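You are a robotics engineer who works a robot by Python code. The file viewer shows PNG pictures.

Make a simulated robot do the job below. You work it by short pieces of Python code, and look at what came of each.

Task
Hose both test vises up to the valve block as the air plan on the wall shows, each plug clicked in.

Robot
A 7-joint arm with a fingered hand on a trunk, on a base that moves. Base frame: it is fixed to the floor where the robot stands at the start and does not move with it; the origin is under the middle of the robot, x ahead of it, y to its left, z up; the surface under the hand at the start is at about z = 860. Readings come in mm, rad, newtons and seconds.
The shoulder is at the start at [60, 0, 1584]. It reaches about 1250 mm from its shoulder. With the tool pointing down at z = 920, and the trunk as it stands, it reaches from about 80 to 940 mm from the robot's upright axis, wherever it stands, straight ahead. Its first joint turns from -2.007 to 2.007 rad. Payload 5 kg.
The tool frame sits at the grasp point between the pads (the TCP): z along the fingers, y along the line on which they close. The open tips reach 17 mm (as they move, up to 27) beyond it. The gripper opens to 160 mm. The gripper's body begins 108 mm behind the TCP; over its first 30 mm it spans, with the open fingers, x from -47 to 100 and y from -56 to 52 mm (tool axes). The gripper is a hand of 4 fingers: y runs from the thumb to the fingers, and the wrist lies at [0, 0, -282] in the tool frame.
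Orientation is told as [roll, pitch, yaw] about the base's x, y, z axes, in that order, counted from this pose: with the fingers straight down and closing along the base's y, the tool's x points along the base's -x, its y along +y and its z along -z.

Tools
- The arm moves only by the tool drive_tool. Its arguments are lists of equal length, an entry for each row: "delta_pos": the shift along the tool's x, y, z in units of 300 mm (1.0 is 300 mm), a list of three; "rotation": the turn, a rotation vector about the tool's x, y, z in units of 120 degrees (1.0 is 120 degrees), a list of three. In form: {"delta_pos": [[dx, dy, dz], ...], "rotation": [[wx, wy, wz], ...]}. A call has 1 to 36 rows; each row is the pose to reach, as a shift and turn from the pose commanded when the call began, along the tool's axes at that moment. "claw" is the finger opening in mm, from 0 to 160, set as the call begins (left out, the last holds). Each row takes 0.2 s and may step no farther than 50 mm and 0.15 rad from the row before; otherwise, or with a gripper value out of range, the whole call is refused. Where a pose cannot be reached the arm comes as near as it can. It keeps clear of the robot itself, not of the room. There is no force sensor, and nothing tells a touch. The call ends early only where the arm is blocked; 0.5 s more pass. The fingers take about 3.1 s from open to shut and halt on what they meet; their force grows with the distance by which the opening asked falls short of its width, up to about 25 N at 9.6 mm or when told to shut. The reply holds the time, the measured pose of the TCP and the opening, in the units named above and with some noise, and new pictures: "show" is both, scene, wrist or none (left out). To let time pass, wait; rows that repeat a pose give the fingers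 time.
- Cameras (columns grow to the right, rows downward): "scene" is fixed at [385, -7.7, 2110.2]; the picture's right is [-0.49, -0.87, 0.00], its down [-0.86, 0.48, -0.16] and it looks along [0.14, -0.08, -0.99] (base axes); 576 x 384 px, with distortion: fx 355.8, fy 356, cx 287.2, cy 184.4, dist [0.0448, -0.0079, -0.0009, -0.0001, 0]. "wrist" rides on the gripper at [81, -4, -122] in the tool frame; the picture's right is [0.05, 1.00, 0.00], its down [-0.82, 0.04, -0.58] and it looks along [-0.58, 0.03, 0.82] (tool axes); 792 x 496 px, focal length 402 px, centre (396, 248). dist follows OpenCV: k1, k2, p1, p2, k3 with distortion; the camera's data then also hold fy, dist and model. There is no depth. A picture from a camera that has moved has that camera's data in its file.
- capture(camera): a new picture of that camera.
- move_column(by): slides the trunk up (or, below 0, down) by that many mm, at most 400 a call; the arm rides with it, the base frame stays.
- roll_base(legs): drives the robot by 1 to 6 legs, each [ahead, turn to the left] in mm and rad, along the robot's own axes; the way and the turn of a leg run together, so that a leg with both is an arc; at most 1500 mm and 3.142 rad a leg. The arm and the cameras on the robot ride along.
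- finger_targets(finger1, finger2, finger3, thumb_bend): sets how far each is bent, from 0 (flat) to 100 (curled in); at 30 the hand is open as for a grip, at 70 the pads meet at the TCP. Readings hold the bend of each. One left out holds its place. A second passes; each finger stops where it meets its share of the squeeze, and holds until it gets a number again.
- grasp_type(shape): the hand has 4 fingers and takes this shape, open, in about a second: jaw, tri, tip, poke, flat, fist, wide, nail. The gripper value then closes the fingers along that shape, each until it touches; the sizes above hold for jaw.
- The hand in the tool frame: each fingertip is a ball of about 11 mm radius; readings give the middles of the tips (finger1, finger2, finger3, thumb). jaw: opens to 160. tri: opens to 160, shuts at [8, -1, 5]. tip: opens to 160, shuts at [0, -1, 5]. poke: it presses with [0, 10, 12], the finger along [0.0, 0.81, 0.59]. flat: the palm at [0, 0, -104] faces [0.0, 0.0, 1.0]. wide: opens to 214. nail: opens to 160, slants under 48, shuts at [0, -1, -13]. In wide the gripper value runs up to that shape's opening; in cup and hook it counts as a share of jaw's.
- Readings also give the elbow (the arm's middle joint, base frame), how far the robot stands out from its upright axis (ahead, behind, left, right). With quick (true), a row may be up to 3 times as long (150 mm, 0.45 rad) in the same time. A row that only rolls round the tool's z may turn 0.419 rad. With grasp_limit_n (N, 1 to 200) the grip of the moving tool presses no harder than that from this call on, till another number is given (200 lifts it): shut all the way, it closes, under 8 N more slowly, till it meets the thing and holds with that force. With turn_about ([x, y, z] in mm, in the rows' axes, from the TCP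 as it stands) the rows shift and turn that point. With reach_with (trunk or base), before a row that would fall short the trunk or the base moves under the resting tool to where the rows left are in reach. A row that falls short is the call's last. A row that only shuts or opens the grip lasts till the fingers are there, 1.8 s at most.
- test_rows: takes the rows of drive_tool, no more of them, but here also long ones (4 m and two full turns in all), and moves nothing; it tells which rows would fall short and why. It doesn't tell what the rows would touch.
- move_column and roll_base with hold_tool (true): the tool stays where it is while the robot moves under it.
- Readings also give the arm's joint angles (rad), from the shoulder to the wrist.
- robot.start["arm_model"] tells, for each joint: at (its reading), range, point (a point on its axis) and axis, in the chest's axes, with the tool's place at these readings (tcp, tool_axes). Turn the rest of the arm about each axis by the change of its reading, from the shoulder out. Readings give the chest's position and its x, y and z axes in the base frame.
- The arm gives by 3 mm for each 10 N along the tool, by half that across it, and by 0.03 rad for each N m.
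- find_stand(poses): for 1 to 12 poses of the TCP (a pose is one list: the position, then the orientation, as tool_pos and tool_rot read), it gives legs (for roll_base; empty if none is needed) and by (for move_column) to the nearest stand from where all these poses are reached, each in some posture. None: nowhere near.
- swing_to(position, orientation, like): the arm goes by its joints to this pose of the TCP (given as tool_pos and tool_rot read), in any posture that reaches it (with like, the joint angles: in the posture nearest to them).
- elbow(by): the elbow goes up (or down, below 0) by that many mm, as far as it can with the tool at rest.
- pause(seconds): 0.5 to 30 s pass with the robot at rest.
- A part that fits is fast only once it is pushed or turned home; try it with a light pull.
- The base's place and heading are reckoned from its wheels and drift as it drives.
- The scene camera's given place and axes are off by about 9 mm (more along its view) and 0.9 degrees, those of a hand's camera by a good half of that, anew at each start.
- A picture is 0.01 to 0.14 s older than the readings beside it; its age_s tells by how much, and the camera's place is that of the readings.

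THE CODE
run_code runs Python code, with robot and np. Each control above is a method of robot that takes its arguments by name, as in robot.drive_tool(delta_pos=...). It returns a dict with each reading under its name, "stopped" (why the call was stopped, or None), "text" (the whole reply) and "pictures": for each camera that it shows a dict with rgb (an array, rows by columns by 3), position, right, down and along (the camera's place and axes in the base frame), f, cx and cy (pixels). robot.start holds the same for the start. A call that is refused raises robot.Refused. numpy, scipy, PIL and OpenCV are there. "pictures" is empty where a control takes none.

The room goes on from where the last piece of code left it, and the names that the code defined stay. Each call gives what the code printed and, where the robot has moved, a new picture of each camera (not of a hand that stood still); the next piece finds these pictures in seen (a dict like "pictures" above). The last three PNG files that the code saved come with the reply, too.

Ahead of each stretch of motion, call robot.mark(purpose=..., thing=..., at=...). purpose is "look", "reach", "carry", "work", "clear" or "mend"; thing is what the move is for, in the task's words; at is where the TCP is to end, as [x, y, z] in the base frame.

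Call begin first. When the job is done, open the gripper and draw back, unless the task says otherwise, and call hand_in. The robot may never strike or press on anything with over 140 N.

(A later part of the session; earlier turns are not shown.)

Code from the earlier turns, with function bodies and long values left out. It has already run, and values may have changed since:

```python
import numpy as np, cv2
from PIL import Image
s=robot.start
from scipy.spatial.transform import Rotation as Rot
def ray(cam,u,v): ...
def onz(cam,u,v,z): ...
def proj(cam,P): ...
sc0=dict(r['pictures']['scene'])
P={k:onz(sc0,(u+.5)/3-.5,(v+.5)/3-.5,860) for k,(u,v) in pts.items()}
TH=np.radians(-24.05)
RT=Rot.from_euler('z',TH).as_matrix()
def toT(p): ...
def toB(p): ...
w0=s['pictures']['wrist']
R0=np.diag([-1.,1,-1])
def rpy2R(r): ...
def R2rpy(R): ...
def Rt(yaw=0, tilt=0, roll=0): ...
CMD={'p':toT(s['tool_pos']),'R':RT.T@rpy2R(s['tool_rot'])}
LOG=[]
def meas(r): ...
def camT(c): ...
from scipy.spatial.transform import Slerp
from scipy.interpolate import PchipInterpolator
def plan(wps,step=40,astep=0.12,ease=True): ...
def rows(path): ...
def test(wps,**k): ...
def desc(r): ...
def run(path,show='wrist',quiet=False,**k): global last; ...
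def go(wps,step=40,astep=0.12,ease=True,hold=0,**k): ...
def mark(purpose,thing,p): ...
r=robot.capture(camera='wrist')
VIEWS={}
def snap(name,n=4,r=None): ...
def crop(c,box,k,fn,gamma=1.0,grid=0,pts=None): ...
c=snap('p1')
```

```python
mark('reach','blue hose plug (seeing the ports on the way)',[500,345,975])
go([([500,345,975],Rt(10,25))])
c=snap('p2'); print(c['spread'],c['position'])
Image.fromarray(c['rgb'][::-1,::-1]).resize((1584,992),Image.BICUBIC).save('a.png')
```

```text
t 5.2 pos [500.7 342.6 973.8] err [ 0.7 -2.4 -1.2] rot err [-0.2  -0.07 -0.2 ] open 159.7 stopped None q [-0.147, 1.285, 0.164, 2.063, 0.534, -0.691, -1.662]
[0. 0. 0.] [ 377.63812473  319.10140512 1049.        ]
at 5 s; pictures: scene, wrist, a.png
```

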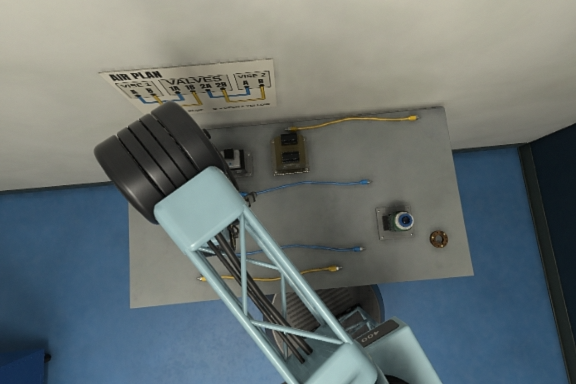

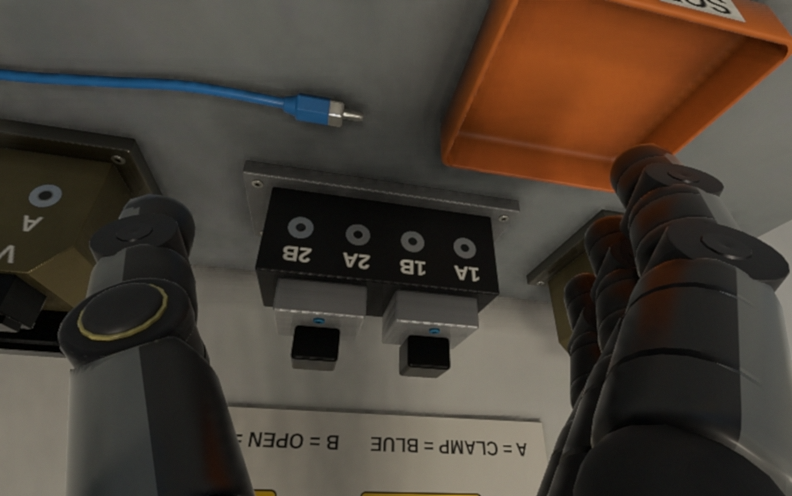

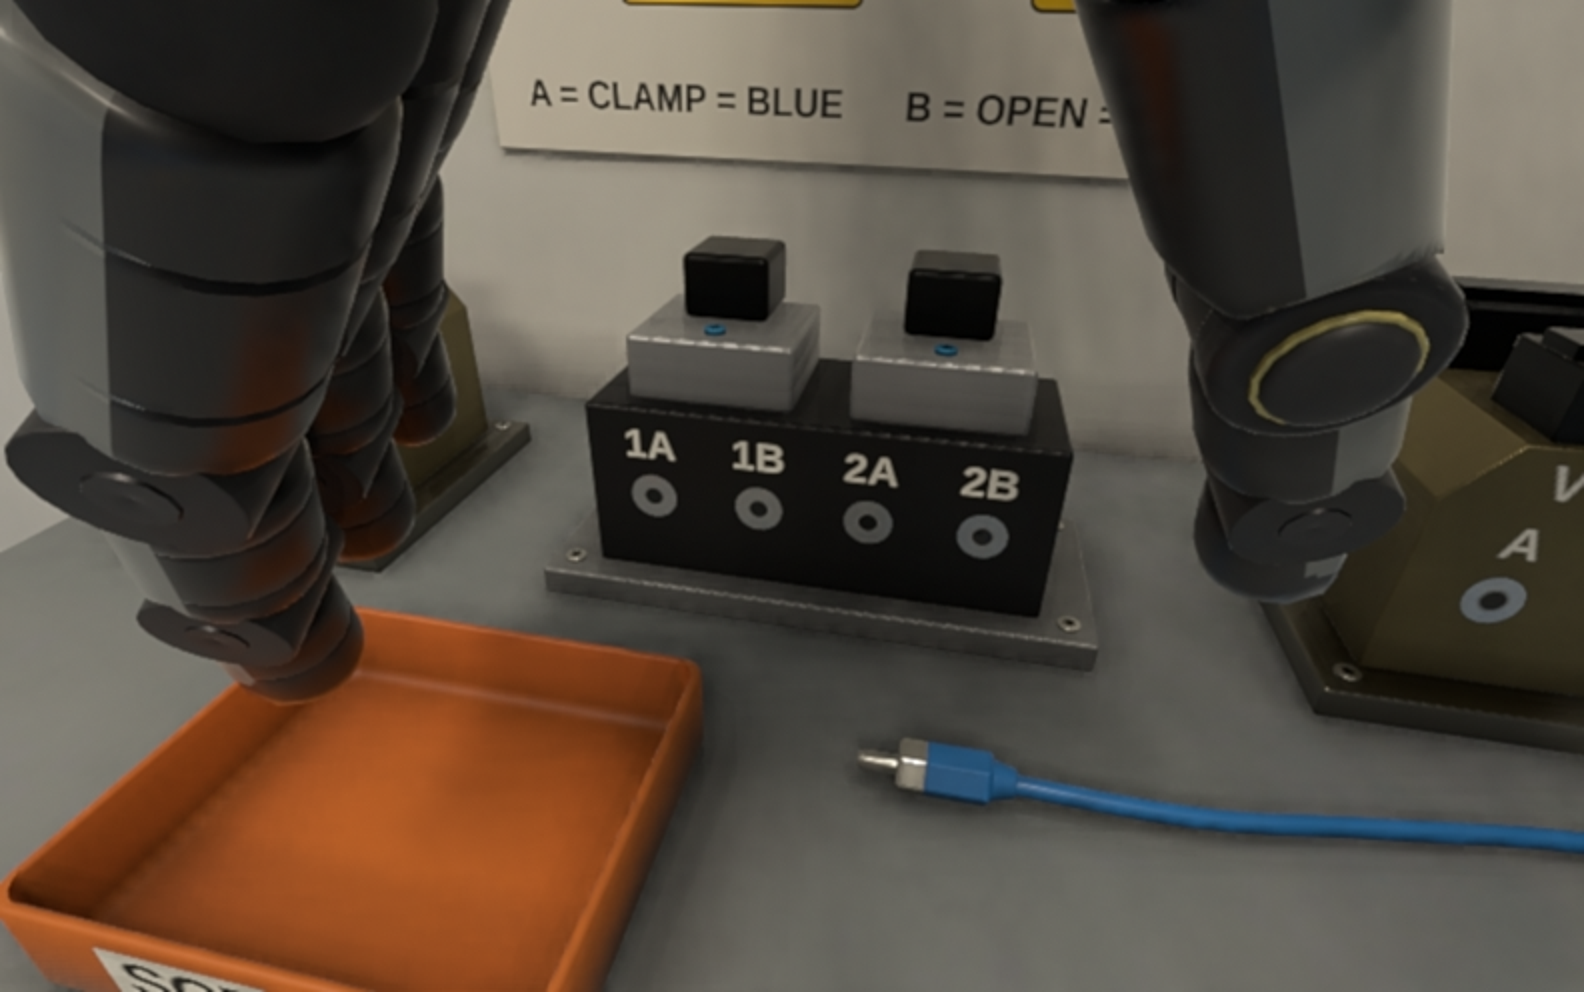

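```python
def ringc(c,u,v,rad=16,show=False):
    # centre of a port's bright ring
    g=c['rgb'].astype(float); k=4
    x0,y0=int(u-rad),int(v-rad); sub=g[y0:y0+2*rad+1,x0:x0+2*rad+1,2]
    sub=cv2.resize(sub,None,fx=k,fy=k,interpolation=cv2.INTER_CUBIC)
    th=(np.percentile(sub,88)+np.percentile(sub,20))/2
    m=(sub>th).astype(np.uint8)
    cs,h=cv2.findContours(m,cv2.RETR_CCOMP,cv2.CHAIN_APPROX_NONE)
    out=[]
    for cc,hh in zip(cs,h[0]):
        if len(cc)<25: continue
        (ex,ey),(a,b),an=cv2.fitEllipse(cc); ex=(ex+.5)/k-.5+x0; ey=(ey+.5)/k-.5+y0
        if np.hypot(ex-u,ey-v)<rad*.35: out.append((ex,ey,a/k,b/k,hh[3]>=0))
    if show: print(np.round(out,2).tolist())
    o=[q for q in out if not q[4]]
    return np.array(o[0][:2])
def tri(obs):
    A=np.zeros((3,3));b=np.zeros(3)
    for c,(u,v) in obs:
        o,d=ray(c,u,v); M=np.eye(3)-np.outer(d,d); A+=M; b+=M@o
    X=np.linalg.solve(A,b)
    return X,[np.round(proj(c,X)-np.array(uv),1).tolist() for c,uv in obs]
def onx(c,u,v,X):
    o,d=ray(c,u,v); return o+d*(X-o[0])/d[0]
p1,p2=VIEWS['p1'],VIEWS['p2']
OB={}
OB[('V2A','p1')]=ringc(p1,378,241,show=True);OB[('V2B','p1')]=ringc(p1,317,239,show=True)
OB[('V2A','p2')]=ringc(p2,45,195,20,show=True)
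for n,uv in {'2B':(300,227),'2A':(357,234),'1B':(412,241),'1A':(464,247)}.items(): OB[(n,'p2')]=ringc(p2,*uv,show=True)
print(tri([(p1,OB[('V2A','p1')]),(p2,OB[('V2A','p2')])]))
def f(u,v): return (791.5-(u+.5)/2,495.5-(v+.5)/2)
for n,a,b in [('vb screw FR',(504,571),(1069,623)),('v2 screw FL',(735,585),(1346,671)),('vb plate FR bottom',(524,609),(1092,669)),('v2 plate FL bottom',(709,626),(1316,713)),('tip',(210,714),(858,760)),('vb screwFL',(21,553),(576,554)),('vb body FR',(476,566),(1038,616)),('plan corner',(817,157),(817,157))]:
    X,e=tri([(p1,f(*a)),(p2,f(*b))]); print(n,X.round(1),e)
crop(p2,(270,80,380,140),12,'a.png',.8,10)
```

```text
[[378.04, 240.69, 20.5, 23.71, 0.0], [377.99, 240.43, 8.47, 9.99, 1.0]]
[[316.77, 238.58, 20.31, 24.29, 0.0], [316.84, 238.37, 8.44, 10.14, 1.0]]
[[44.77, 195.37, 21.55, 33.39, 0.0], [44.9, 195.08, 9.29, 14.72, 1.0]]
[[300.21, 227.26, 21.43, 25.54, 0.0], [300.36, 226.94, 8.09, 9.8, 1.0]]
[[357.49, 234.42, 20.78, 24.52, 0.0], [357.53, 234.13, 7.76, 9.24, 1.0]]
[[412.15, 241.23, 20.03, 23.92, 0.0], [412.19, 240.95, 7.36, 8.95, 1.0]]
[[464.27, 247.67, 19.05, 23.55, 0.0], [464.39, 247.49, 7.07, 8.87, 1.0]]
(array([630.01714707, 138.85830445, 897.87383105]), [[-0.0, 0.3], [0.0, -0.4]])
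vb screw FR [628.6 264.1 864. ] [[-0.1, 0.8], [0.1, -0.8]]
v2 screw FL [625.  172.5 864.8] [[-0.0, 0.2], [0.0, -0.2]]
vb plate FR bottom [619.1 254.5 852.7] [[-0.0, 0.2], [0.0, -0.3]]
v2 plate FL bottom [614.5 181.4 852.9] [[-0.0, 0.4], [0.0, -0.5]]
tip [551.2 330.8 858.9] [[0.0, -0.1], [-0.0, 0.1]]
vb screwFL [625.4 457.8 863.3] [[-0.1, 0.6], [0.1, -0.6]]
vb body FR [629.1 275.3 865. ] [[-0.0, 0.4], [0.0, -0.4]]
plan corner [-671.2  125.  1179.4] [[-0.1, 1.2], [0.1, -1.2]]
at 5 s; pictures: a.png
```

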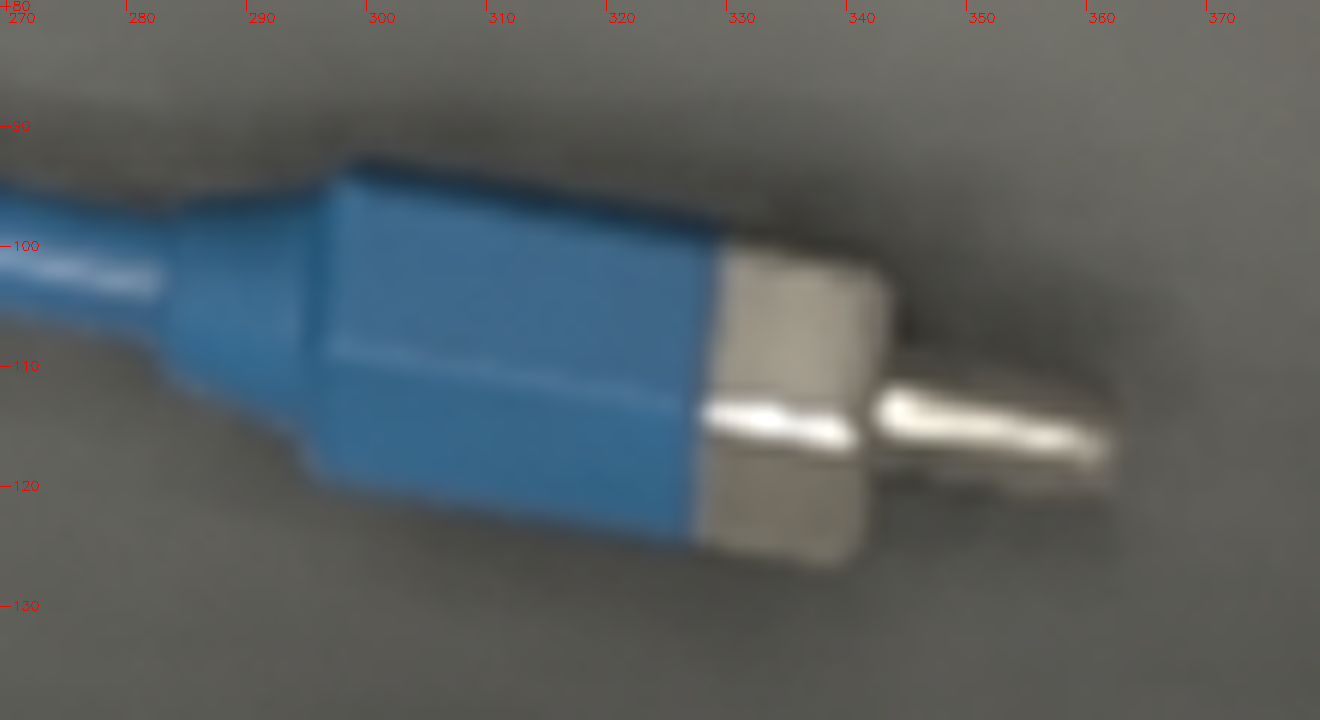

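```python
mark('reach','blue hose plug',[550,300,920])
r=robot.grasp_type(shape='nail'); last=r; print(r['text'])
```

```text
time_s: 6.1
tool_pos: [597.8, 108.4, 973.9]
tool_rot: [-0.003, -0.439, -0.247]
opening: 159.7
shape: nail
bend: [4.0, 30.0, 5.0, 27.0]
fingertips: [[29.2, 119.5, -10.4], [0.7, 90.4, 6.1], [-28.9, 118.7, -10.8], [-0.1, -92.5, 4.8]]
joint angles: [-0.145, 1.285, 0.164, 2.063, 0.532, -0.691, -1.66]
elbow: [544.2, 78.5, 1681.7]
trunk travel left (down, up): [-939.0, 51.0]
robot x, y, heading: [0.9, 1.4, 0.001]
stands out: [665.0, 310.0, 350.0, 350.0]
chest position: [-0.4, 0.6, 1583.4]
chest axes: [[1.0, 0.0001, -0.0001], [-0.0001, 1.0, -0.0001], [0.0001, 0.0001, 1.0]]
at 6 s; pictures: scene, wrist
```

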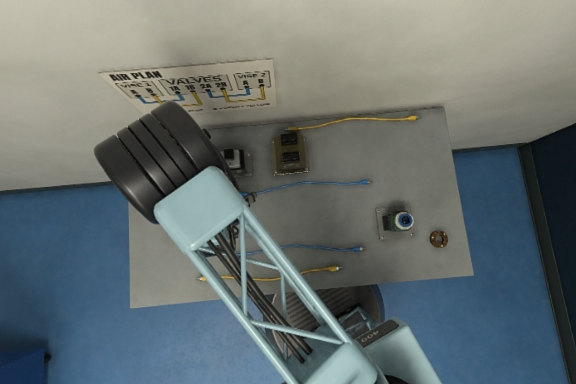

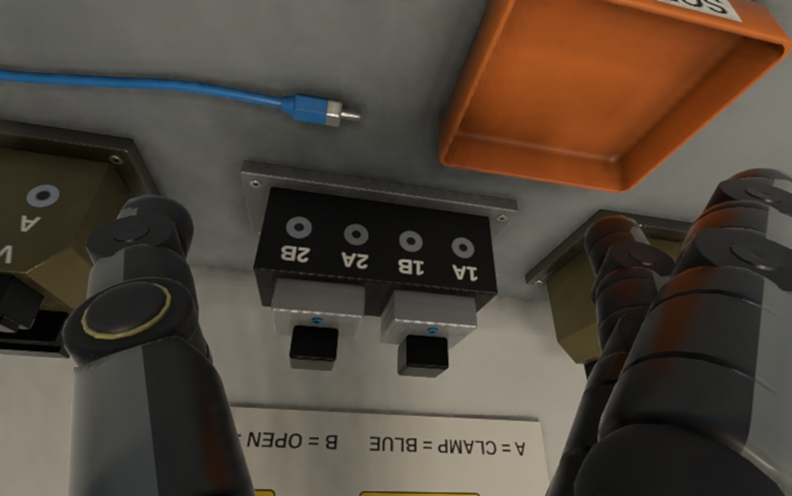

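```python
for n in ['2B','2A','1B','1A']: print(n,onx(p2,*OB[(n,'p2')],629.5).round(1))
for n in ['V2A','V2B']: print(n,onx(p1,*OB[(n,'p1')],630).round(1))
for n,uv in {'vbTL':(588,406),'vbTR':(1071,456),'vbBL':(604,557),'valve top?':(855,365)}.items(): print(n,onx(p2,*f(*uv),629.5).round(1))
for n,uv in {'v2 TL':(800,374),'v2 shoulder':(752,420),'v2 R':(1039,432),'jaw':(821,307),'jaw2':(821,283)}.items(): print(n,onx(p1,*f(*uv),630).round(1))
for n,uv in {'tip':(362.5,116),'shoulder':(342.5,114.3),'blue0':(328.3,112),'blue1':(296,106.5),'cone':(283,103),'lo':(329,97.5),'hi':(327.5,125)}.items(): print(n,onz(p2,*uv,859.8).round(1))
print(np.linalg.norm(onz(p2,328,112,860)-p2['position']), (onz(p2,328,112,860)-p2['position'])@p2['along'])
for n,uv in {'tray BR bottom':(703,752),'tray BR top':(697,662),'tray FL top':(5,890)}.items(): print(n,onz(p2,*f(*uv),853).round(1),onz(p2,*f(*uv),883).round(1),onz(p2,*f(*uv),890).round(1))
for k in ['p1','p2']:
    c=VIEWS[k]; p,R=c['meas']; print((R.T@(c['position']-p)).round(2),(R.T@np.array([c['right'],c['down'],c['along']]).T).T.round(4))
```

```text
2B [629.5 300.1 896.2]
2A [629.5 341.3 895.6]
1B [629.5 382.6 895. ]
1A [629.5 423.9 894.3]
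V2A [630.  138.9 897.6]
V2B [630.   93.9 898.2]
vbTL [629.5 447.6 928.6]
vbTR [629.5 276.3 931.4]
vbBL [629.5 447.5 861.5]
valve top? [629.5 350.  955.1]
v2 TL [630.  150.2 950.1]
v2 shoulder [630.  166.4 932.4]
v2 R [630.   67.2 932.5]
jaw [630.  144.1 973.3]
jaw2 [630.  144.4 981. ]
tip [550.9 331.  859.8]
shoulder [552.5 319.1 859.8]
blue0 [552.8 310.6 859.8]
blue1 [553.2 291.5 859.8]
cone [552.4 284.  859.8]
lo [542.  310.2 859.8]
hi [563.3 310.8 859.8]
257.7350163368328 241.04449174733344
tray BR bottom [548.  379.1 853. ] [522.  369.9 883. ] [515.9 367.8 890. ]
tray BR top [587.4 394.  853. ] [555.3 382.6 883. ] [547.8 379.9 890. ]
tray FL top [461.4 538.5 853. ] [448.6 504.9 883. ] [445.6 497.1 890. ]
[  82.53   -4.27 -122.51] [[ 0.0516  0.9987  0.0012]
 [-0.8154  0.0428 -0.5773]
 [-0.5766  0.0288  0.8165]]
[  81.62   -2.46 -121.12] [[ 0.0519  0.9986  0.003 ]
 [-0.8147  0.0441 -0.5783]
 [-0.5776  0.0276  0.8159]]
at 6 s; pictures: none, as the robot has not moved
```

```python
r=robot.grasp_type(shape='tip'); print(r['fingertips'],r['bend'])
mark('reach','blue hose plug',[553,298,915])
wp=[([530,310,965],Rt(55,31,2)),([553,298,915],Rt(90,35,3))]
print(test(wp))
r=go(wp,claw=44); print(r['fingertips'],r['bend'],r['elbow'])
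c=snap('g1')
```

```text
[[30.5, 125.4, -14.4], [0.7, 90.4, 6.1], [-30.4, 123.9, -15.1], [-0.1, -92.5, 4.8]] [1.0, 30.0, 2.0, 30.0]
every row is in reach
fingertips at the last pose, as now bent (base frame): [[498.0, 68.0, 916.0], [545.0, 87.0, 914.0], [521.0, 112.0, 950.0], [712.0, 11.0, 906.0]]
t 10.1 pos [551.2 295.7 919.8] err [-1.8 -2.3  4.8] rot err [-0.62 -1.86 -0.35] open 38.7 stopped None q [0.389, 1.436, 0.195, 1.789, -1.342, -0.419, -1.751]
[[29.7, 123.6, -13.0], [0.2, 29.3, 6.1], [-29.9, 120.1, -10.7], [-0.1, -29.2, 2.8]] [2.0, 60.0, 4.0, 61.0] [527.9, -182.7, 1607.1]
at 10 s; pictures: scene, wrist
```

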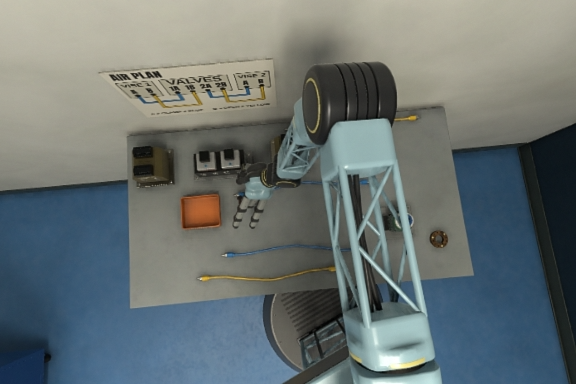

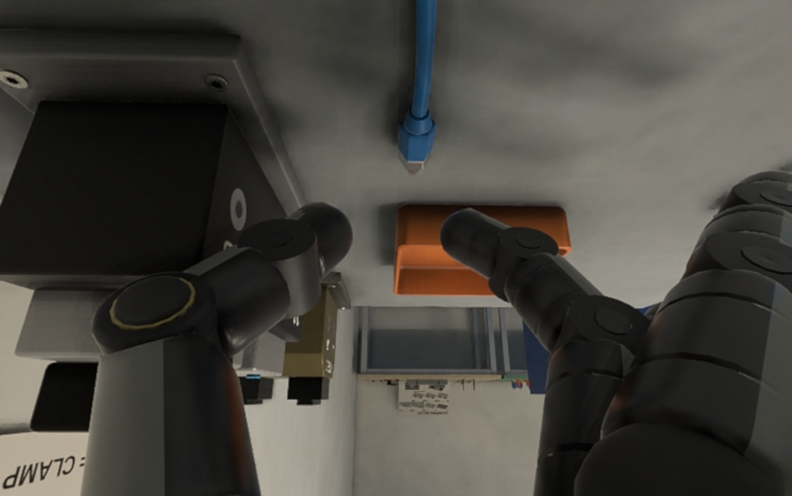

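```python
r=robot.pause(seconds=0.5); last=r; desc(r); print(r['fingertips'],r['bend'])
c=snap('g1b')
crop(c,(0,150,400,496),3,'a.png',.6,20)
r=robot.capture(camera='scene'); crop(r['pictures']['scene'],(190,130,310,240),10,'b.png',.8)
```

```text
t 10.6 pos [549.3 295.9 918.6] err [-3.7 -2.1  3.6] rot err [-0.8  -2.14 -0.48] open 39.3 stopped None q [0.391, 1.436, 0.197, 1.792, -1.318, -0.415, -1.775]
[[29.7, 123.6, -13.0], [-0.2, 32.6, 6.9], [-30.4, 115.8, -8.8], [-0.8, -32.0, 3.1]] [2.0, 59.0, 7.0, 61.0]
at 11 s; pictures: scene, wrist, a.png, b.png
```

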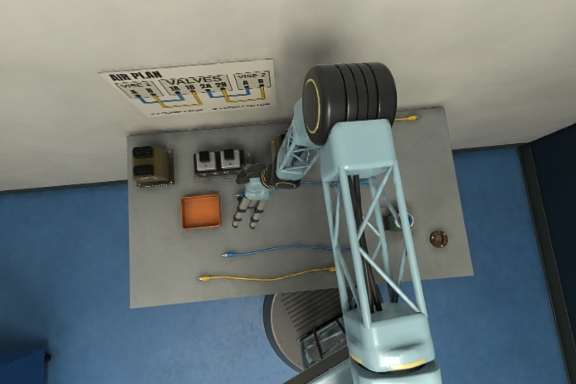

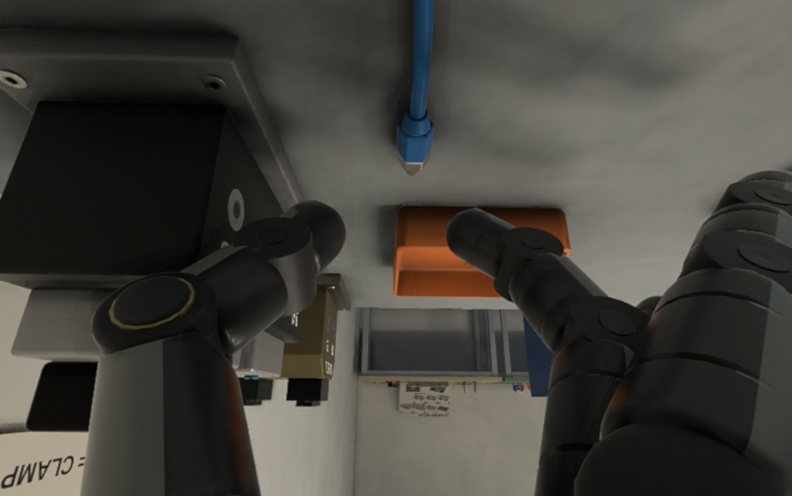

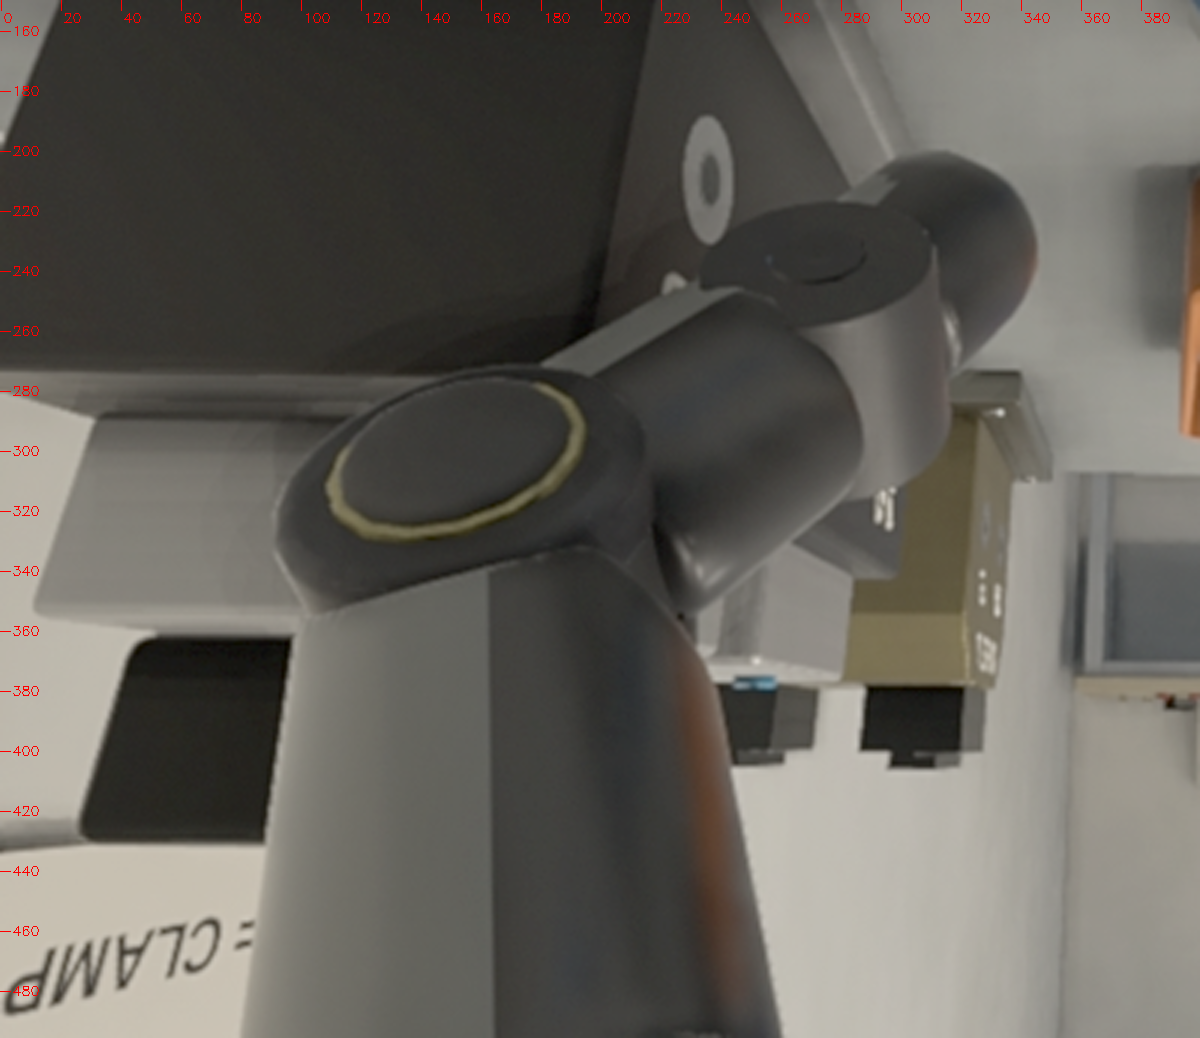

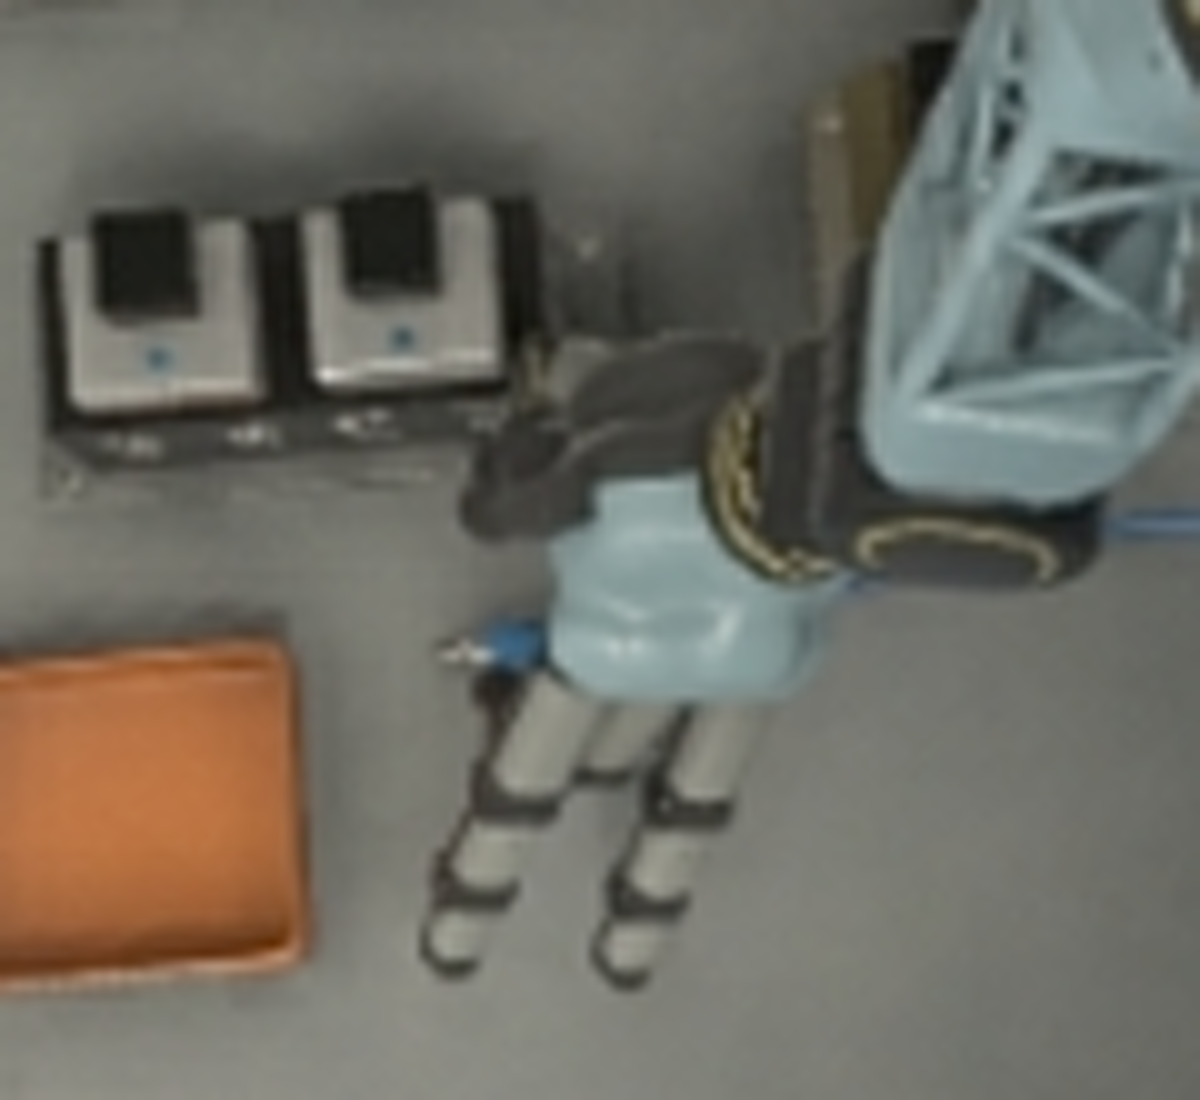

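```python
g=VIEWS['g1b']
OB[('2B','g1b')]=ringc(g,236,209,26,show=True)
print(tri([(p2,OB[('2B','p2')]),(g,OB[('2B','g1b')])]))
print(tri([(p1,f(504,571)),(p2,f(1069,623)),(g,(214,82))]))
print(tri([(p1,f(557,482)),(g,(10,78))]))
print(tri([(p1,f(476,566)),(p2,f(1038,616)),(g,(226,105))]))
print(tri([(p2,f(1071,456)),(g,(195,274))]))
print(tri([(p2,(362,116)),(g,(412,173))]))
p,R=g['meas']
def toolray(c,u,v,x):
    p,R=c['meas']; o,d=ray(c,u,v); o=R.T@(o-p); d=R.T@d; return o+d*(x-o[0])/d[0]
for x in (5,10,15):
    k=toolray(g,149,302,x); print(x,k.round(1),(p+R@(k*[0,1,1])).round(1), toolray(g,92,325,x).round(1), toolray(g,270,234,x).round(1))
print(proj(g,p+g['tips']@R.T))
crop(g,(0,20,460,300),4,'a.png',.6,20,proj(g,p+g['tips']@R.T))
```

```text
[[235.73, 209.26, 16.56, 42.84, 0.0], [236.29, 209.84, 5.9, 16.24, 1.0]]
(array([611.5010651 , 301.32475558, 906.38754904]), [[-0.1, -0.9], [-0.9, 1.3]])
(array([613.58410381, 263.94966937, 874.92634879]), [[9.3, 1.2], [-5.0, -1.7], [-10.2, -10.7]])
(array([654.56534389, 248.26921545, 891.99214887]), [[0.9, 2.4], [2.9, -7.2]])
(array([613.51204136, 274.34976687, 876.01800224]), [[9.4, 0.5], [-5.3, -1.7], [-10.1, -8.3]])
(array([611.40659212, 279.29226874, 938.97995979]), [[0.1, -1.3], [-1.5, 2.3]])
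(array([541.66144041, 330.12675145, 870.07735586]), [[0.0, 0.1], [0.1, -0.1]])
5 [  5.  -66.4 -42.1] [616.  271.7 952.5] [  5.  -75.9 -50.9] [  5.  -43.4  -7.5]
10 [ 10.  -62.4 -47.3] [612.  268.8 956.8] [ 10.  -71.3 -55.5] [ 10.  -40.9 -14.9]
15 [ 15.  -58.4 -52.4] [608.  266.  961.1] [ 15.  -66.6 -60. ] [ 15.  -38.4 -22.3]
[[810.88753304 200.09301918]
 [483.53854572 233.36346778]
 [684.81846869 327.82405625]
 [310.78973137 232.65732568]]
at 11 s; pictures: a.png
```

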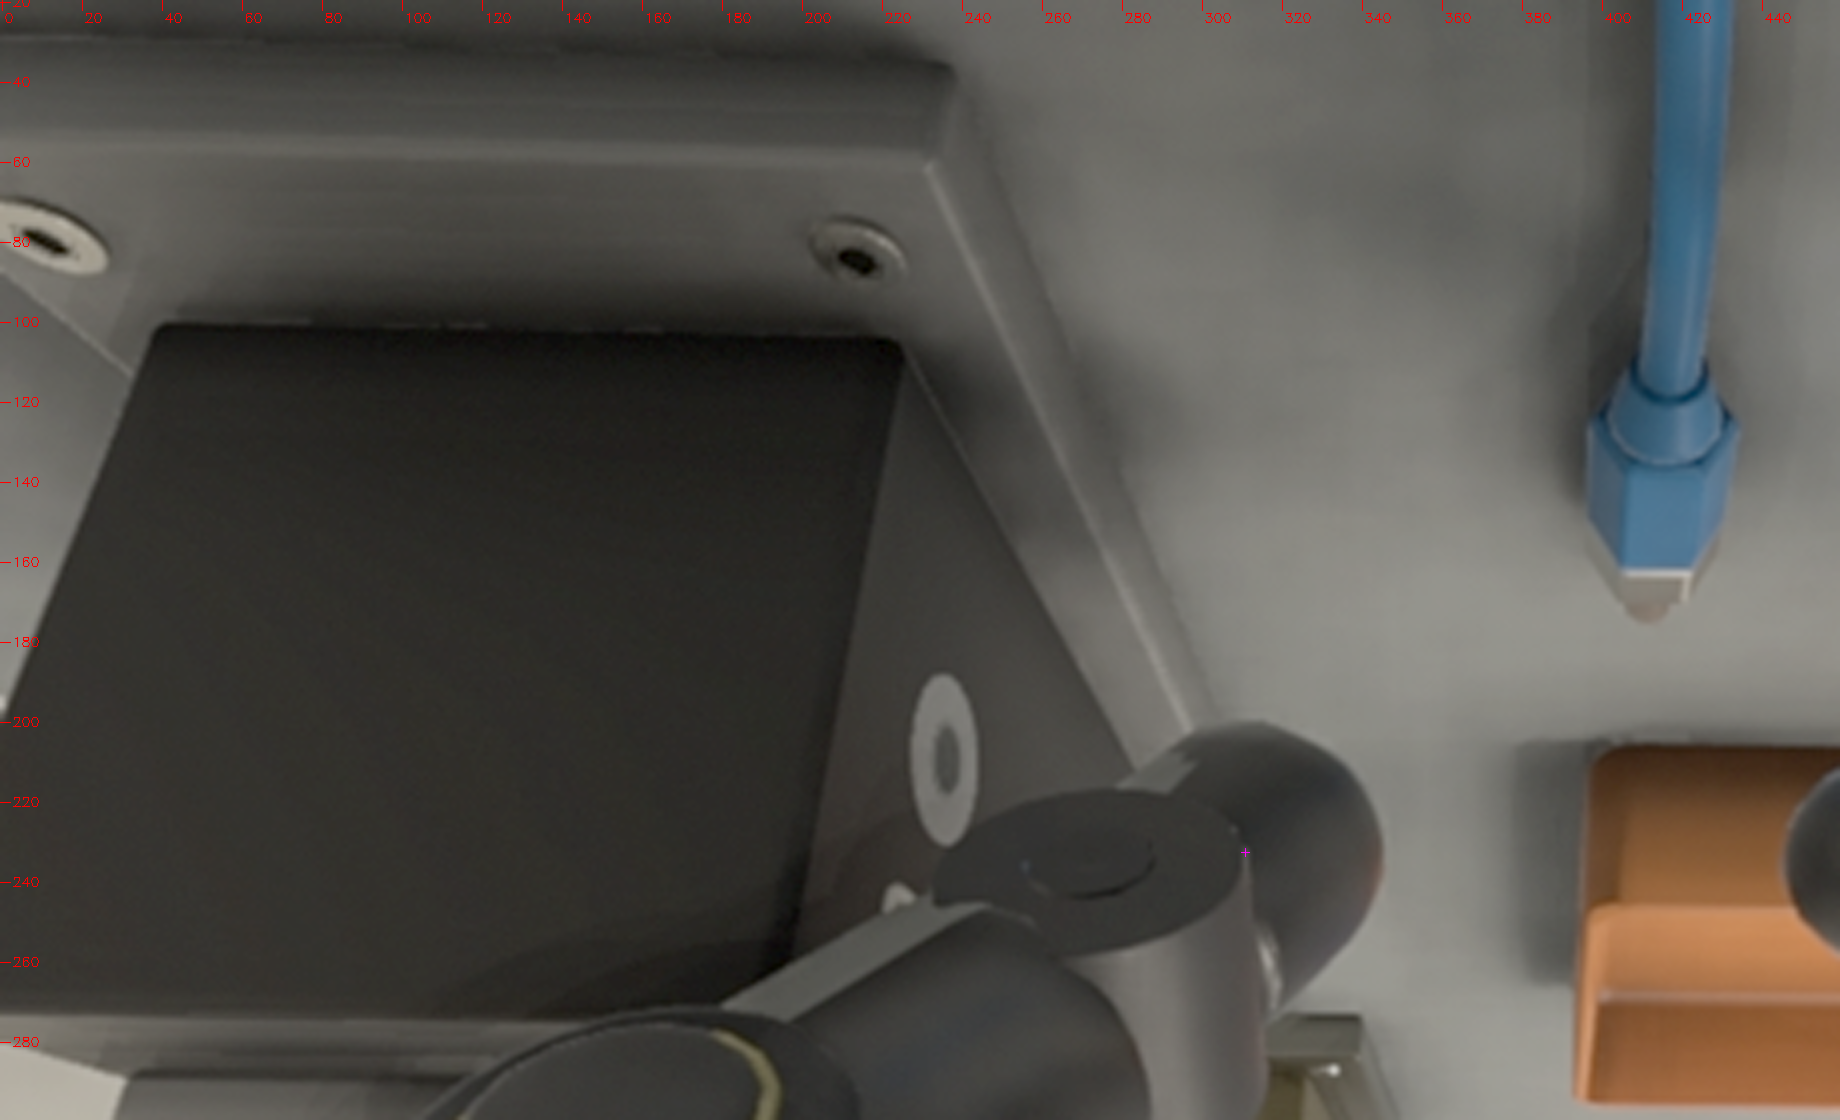

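```python
crop(p1,(250,160,640,340),5,'a.png',.6,10)
crop(p2,(80,130,600,330),4,'b.png',.6,10)
crop(g,(260,150,600,420),5,'c.png',.6,10)
```

```text
at 11 s; pictures: a.png, c.png
```

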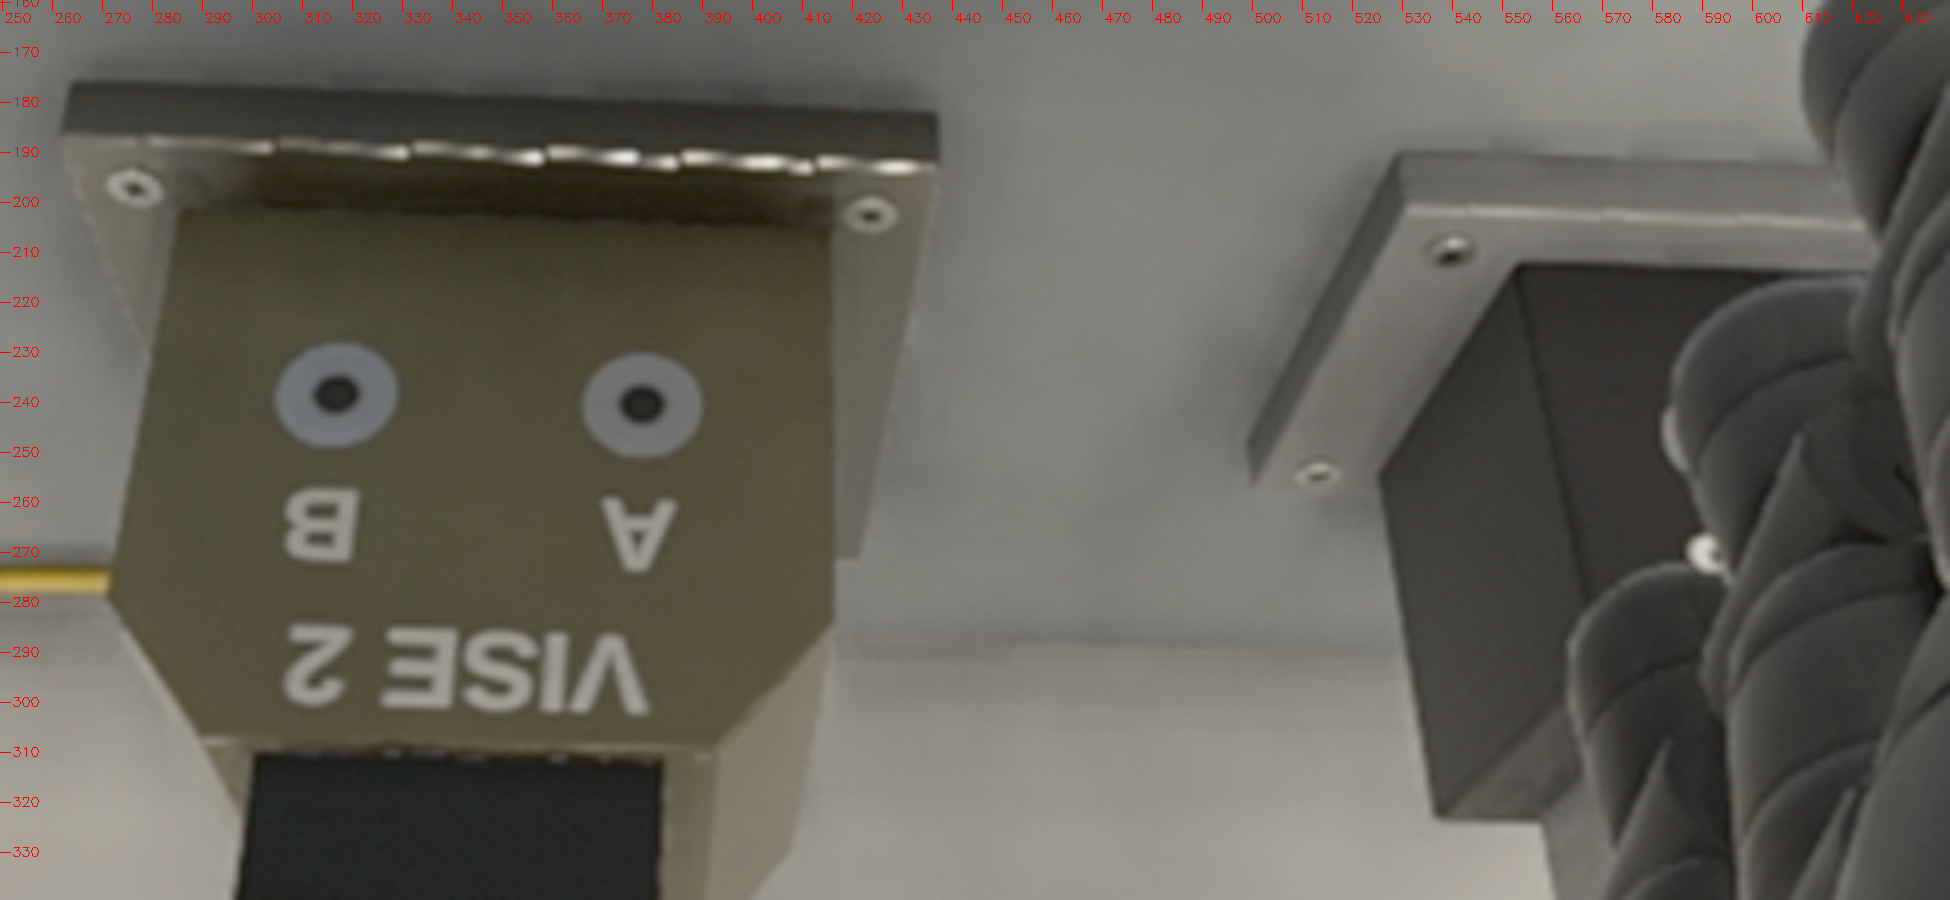

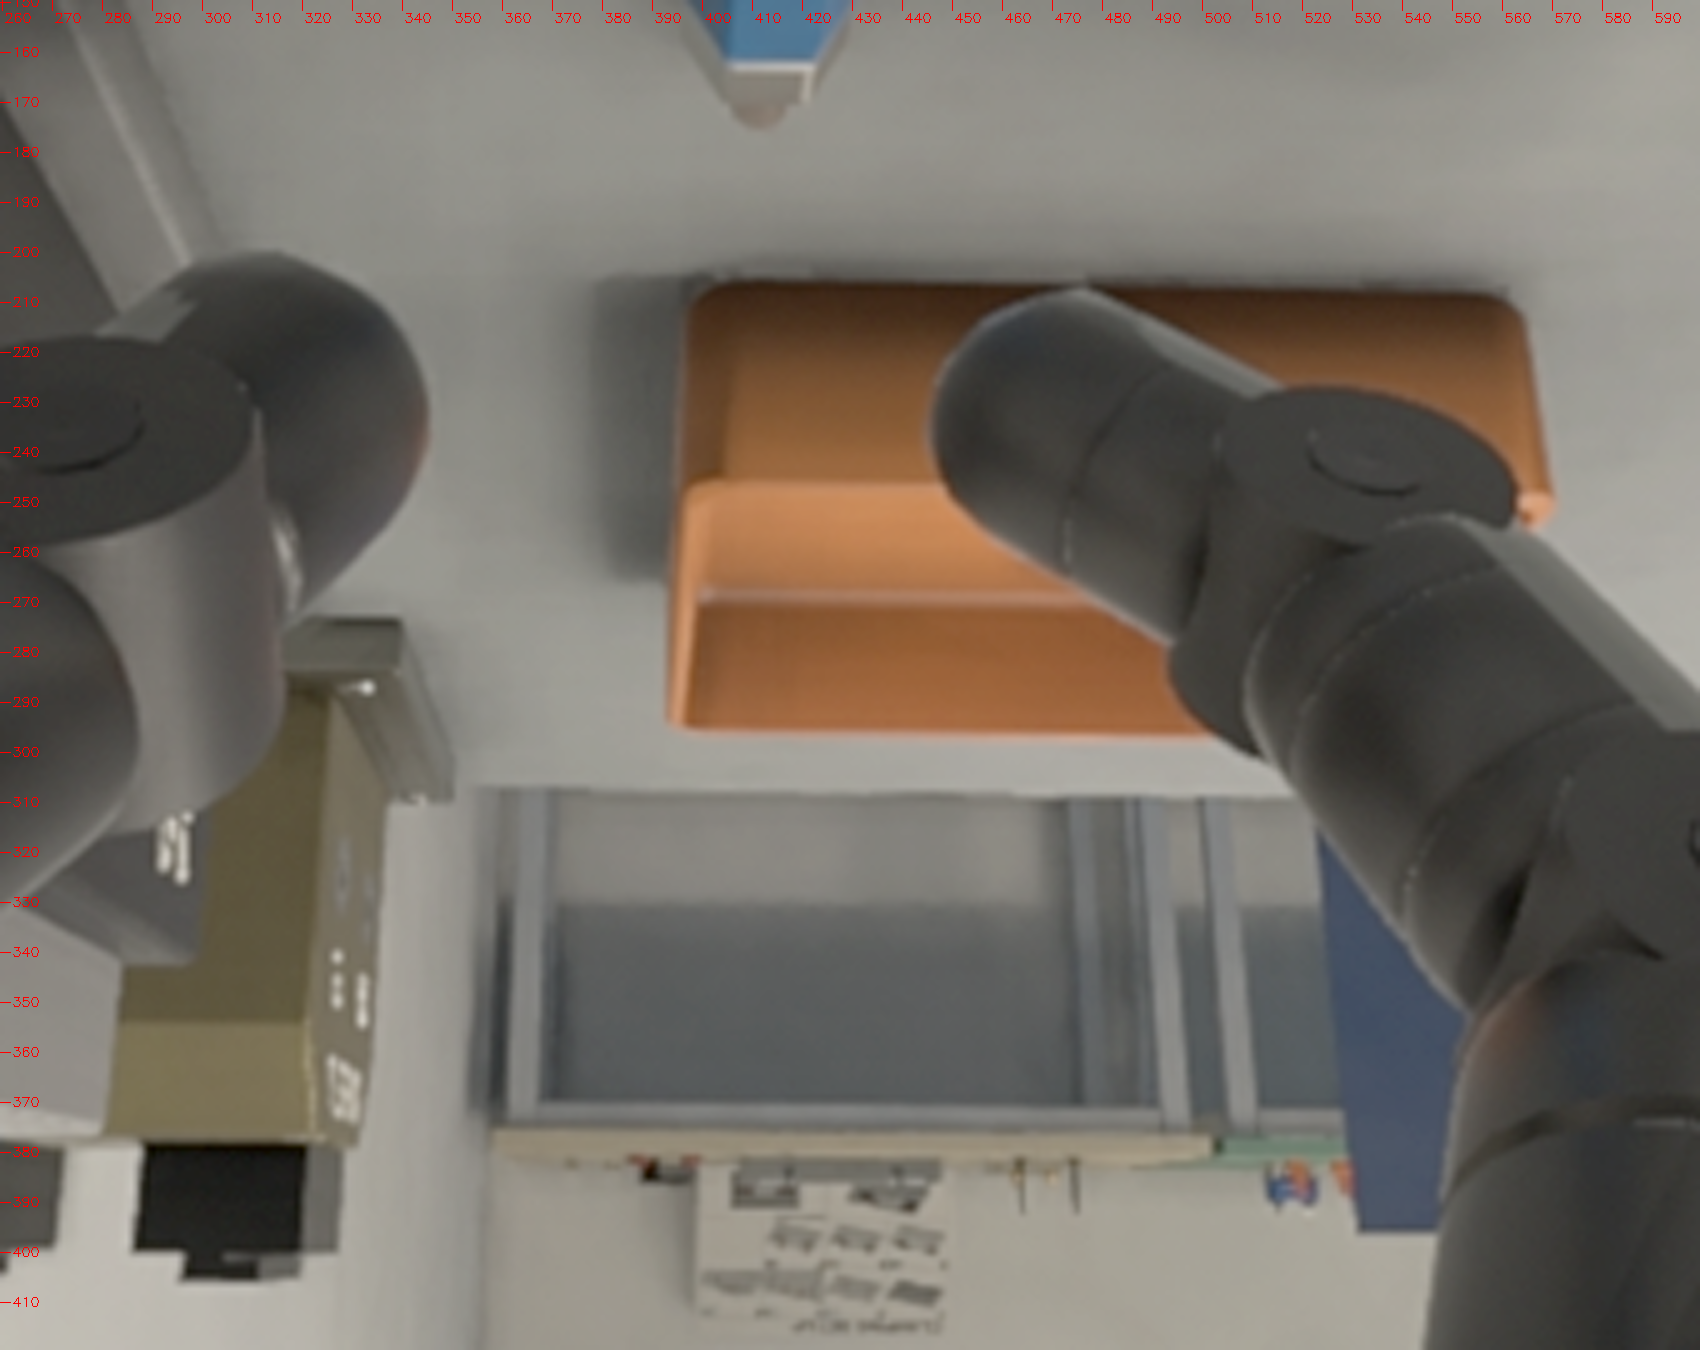

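```python
crop(p2,(80,130,560,330),4,'b.png',.6,10)
```

```text
at 11 s; pictures: b.png
```

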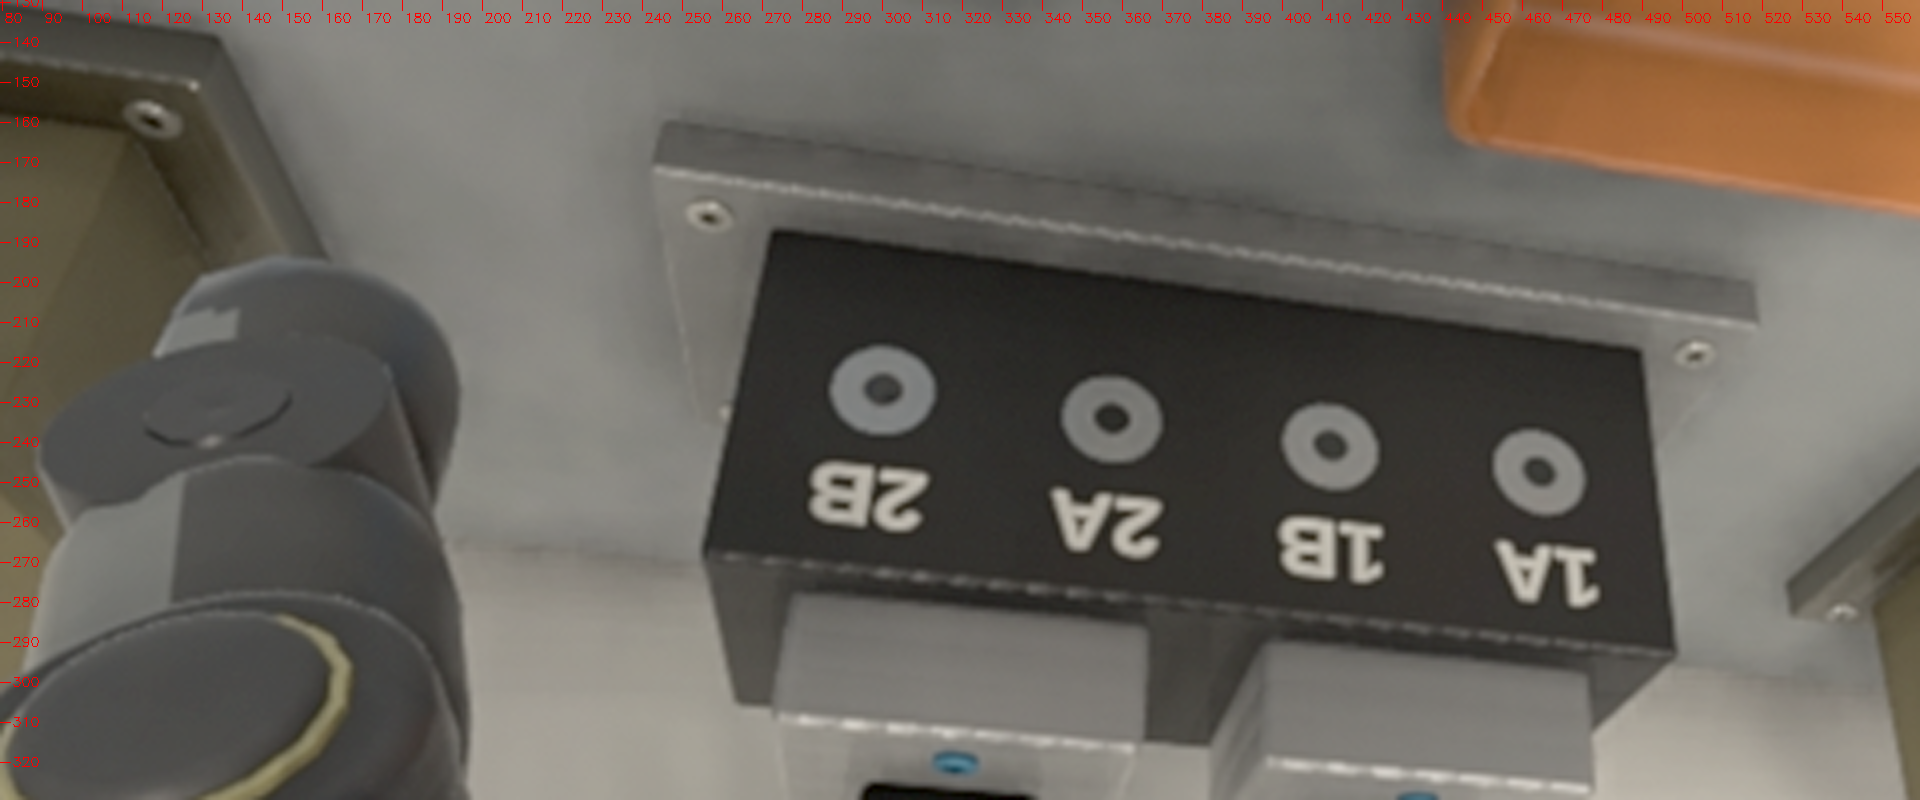

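```python
def camR(c): return np.array([c['right'],c['down'],c['along']]).T
for r in [s]+LOG:
    c=camT(r['pictures']['wrist']); p,R=meas(r); print((R.T@(c['position']-p)).round(2),(R.T@camR(c)).T.round(4).ravel(), c['position'].round(1))
for k in VIEWS: print(k,VIEWS[k]['position'].round(1),VIEWS[k]['along'].round(4))
```

```text
[  82.38   -3.68 -120.58] [ 0.0514  0.9987 -0.0011 -0.8153  0.0413 -0.5775 -0.5768  0.0306  0.8164] [ 614.3 -339.2 1338.1]
[  82.53   -4.27 -122.51] [ 0.0516  0.9986  0.0012 -0.8153  0.0428 -0.5773 -0.5766  0.0288  0.8165] [ 375.5  142.8 1050.2]
[  81.62   -2.46 -121.12] [ 0.0519  0.9986  0.003  -0.8146  0.044  -0.5782 -0.5776  0.0276  0.8158] [ 377.6  319.1 1049. ]
[  81.51   -3.07 -120.09] [ 5.260e-02  9.986e-01  3.000e-04 -8.145e-01  4.310e-02 -5.785e-01
 -5.778e-01  3.020e-02  8.157e-01] [554.5 160.6 972.8]
p1 [ 375.5  142.8 1050.2] [ 0.8654  0.0321 -0.5001]
p2 [ 377.6  319.1 1049. ] [ 0.8515  0.1733 -0.4948]
g1 [554.5 160.6 972.8] [-0.0309  0.9377 -0.3462]
g1b [553.8 160.6 972.5] [-0.0271  0.9364 -0.3498]
at 11 s; pictures: none, as the robot has not moved
```

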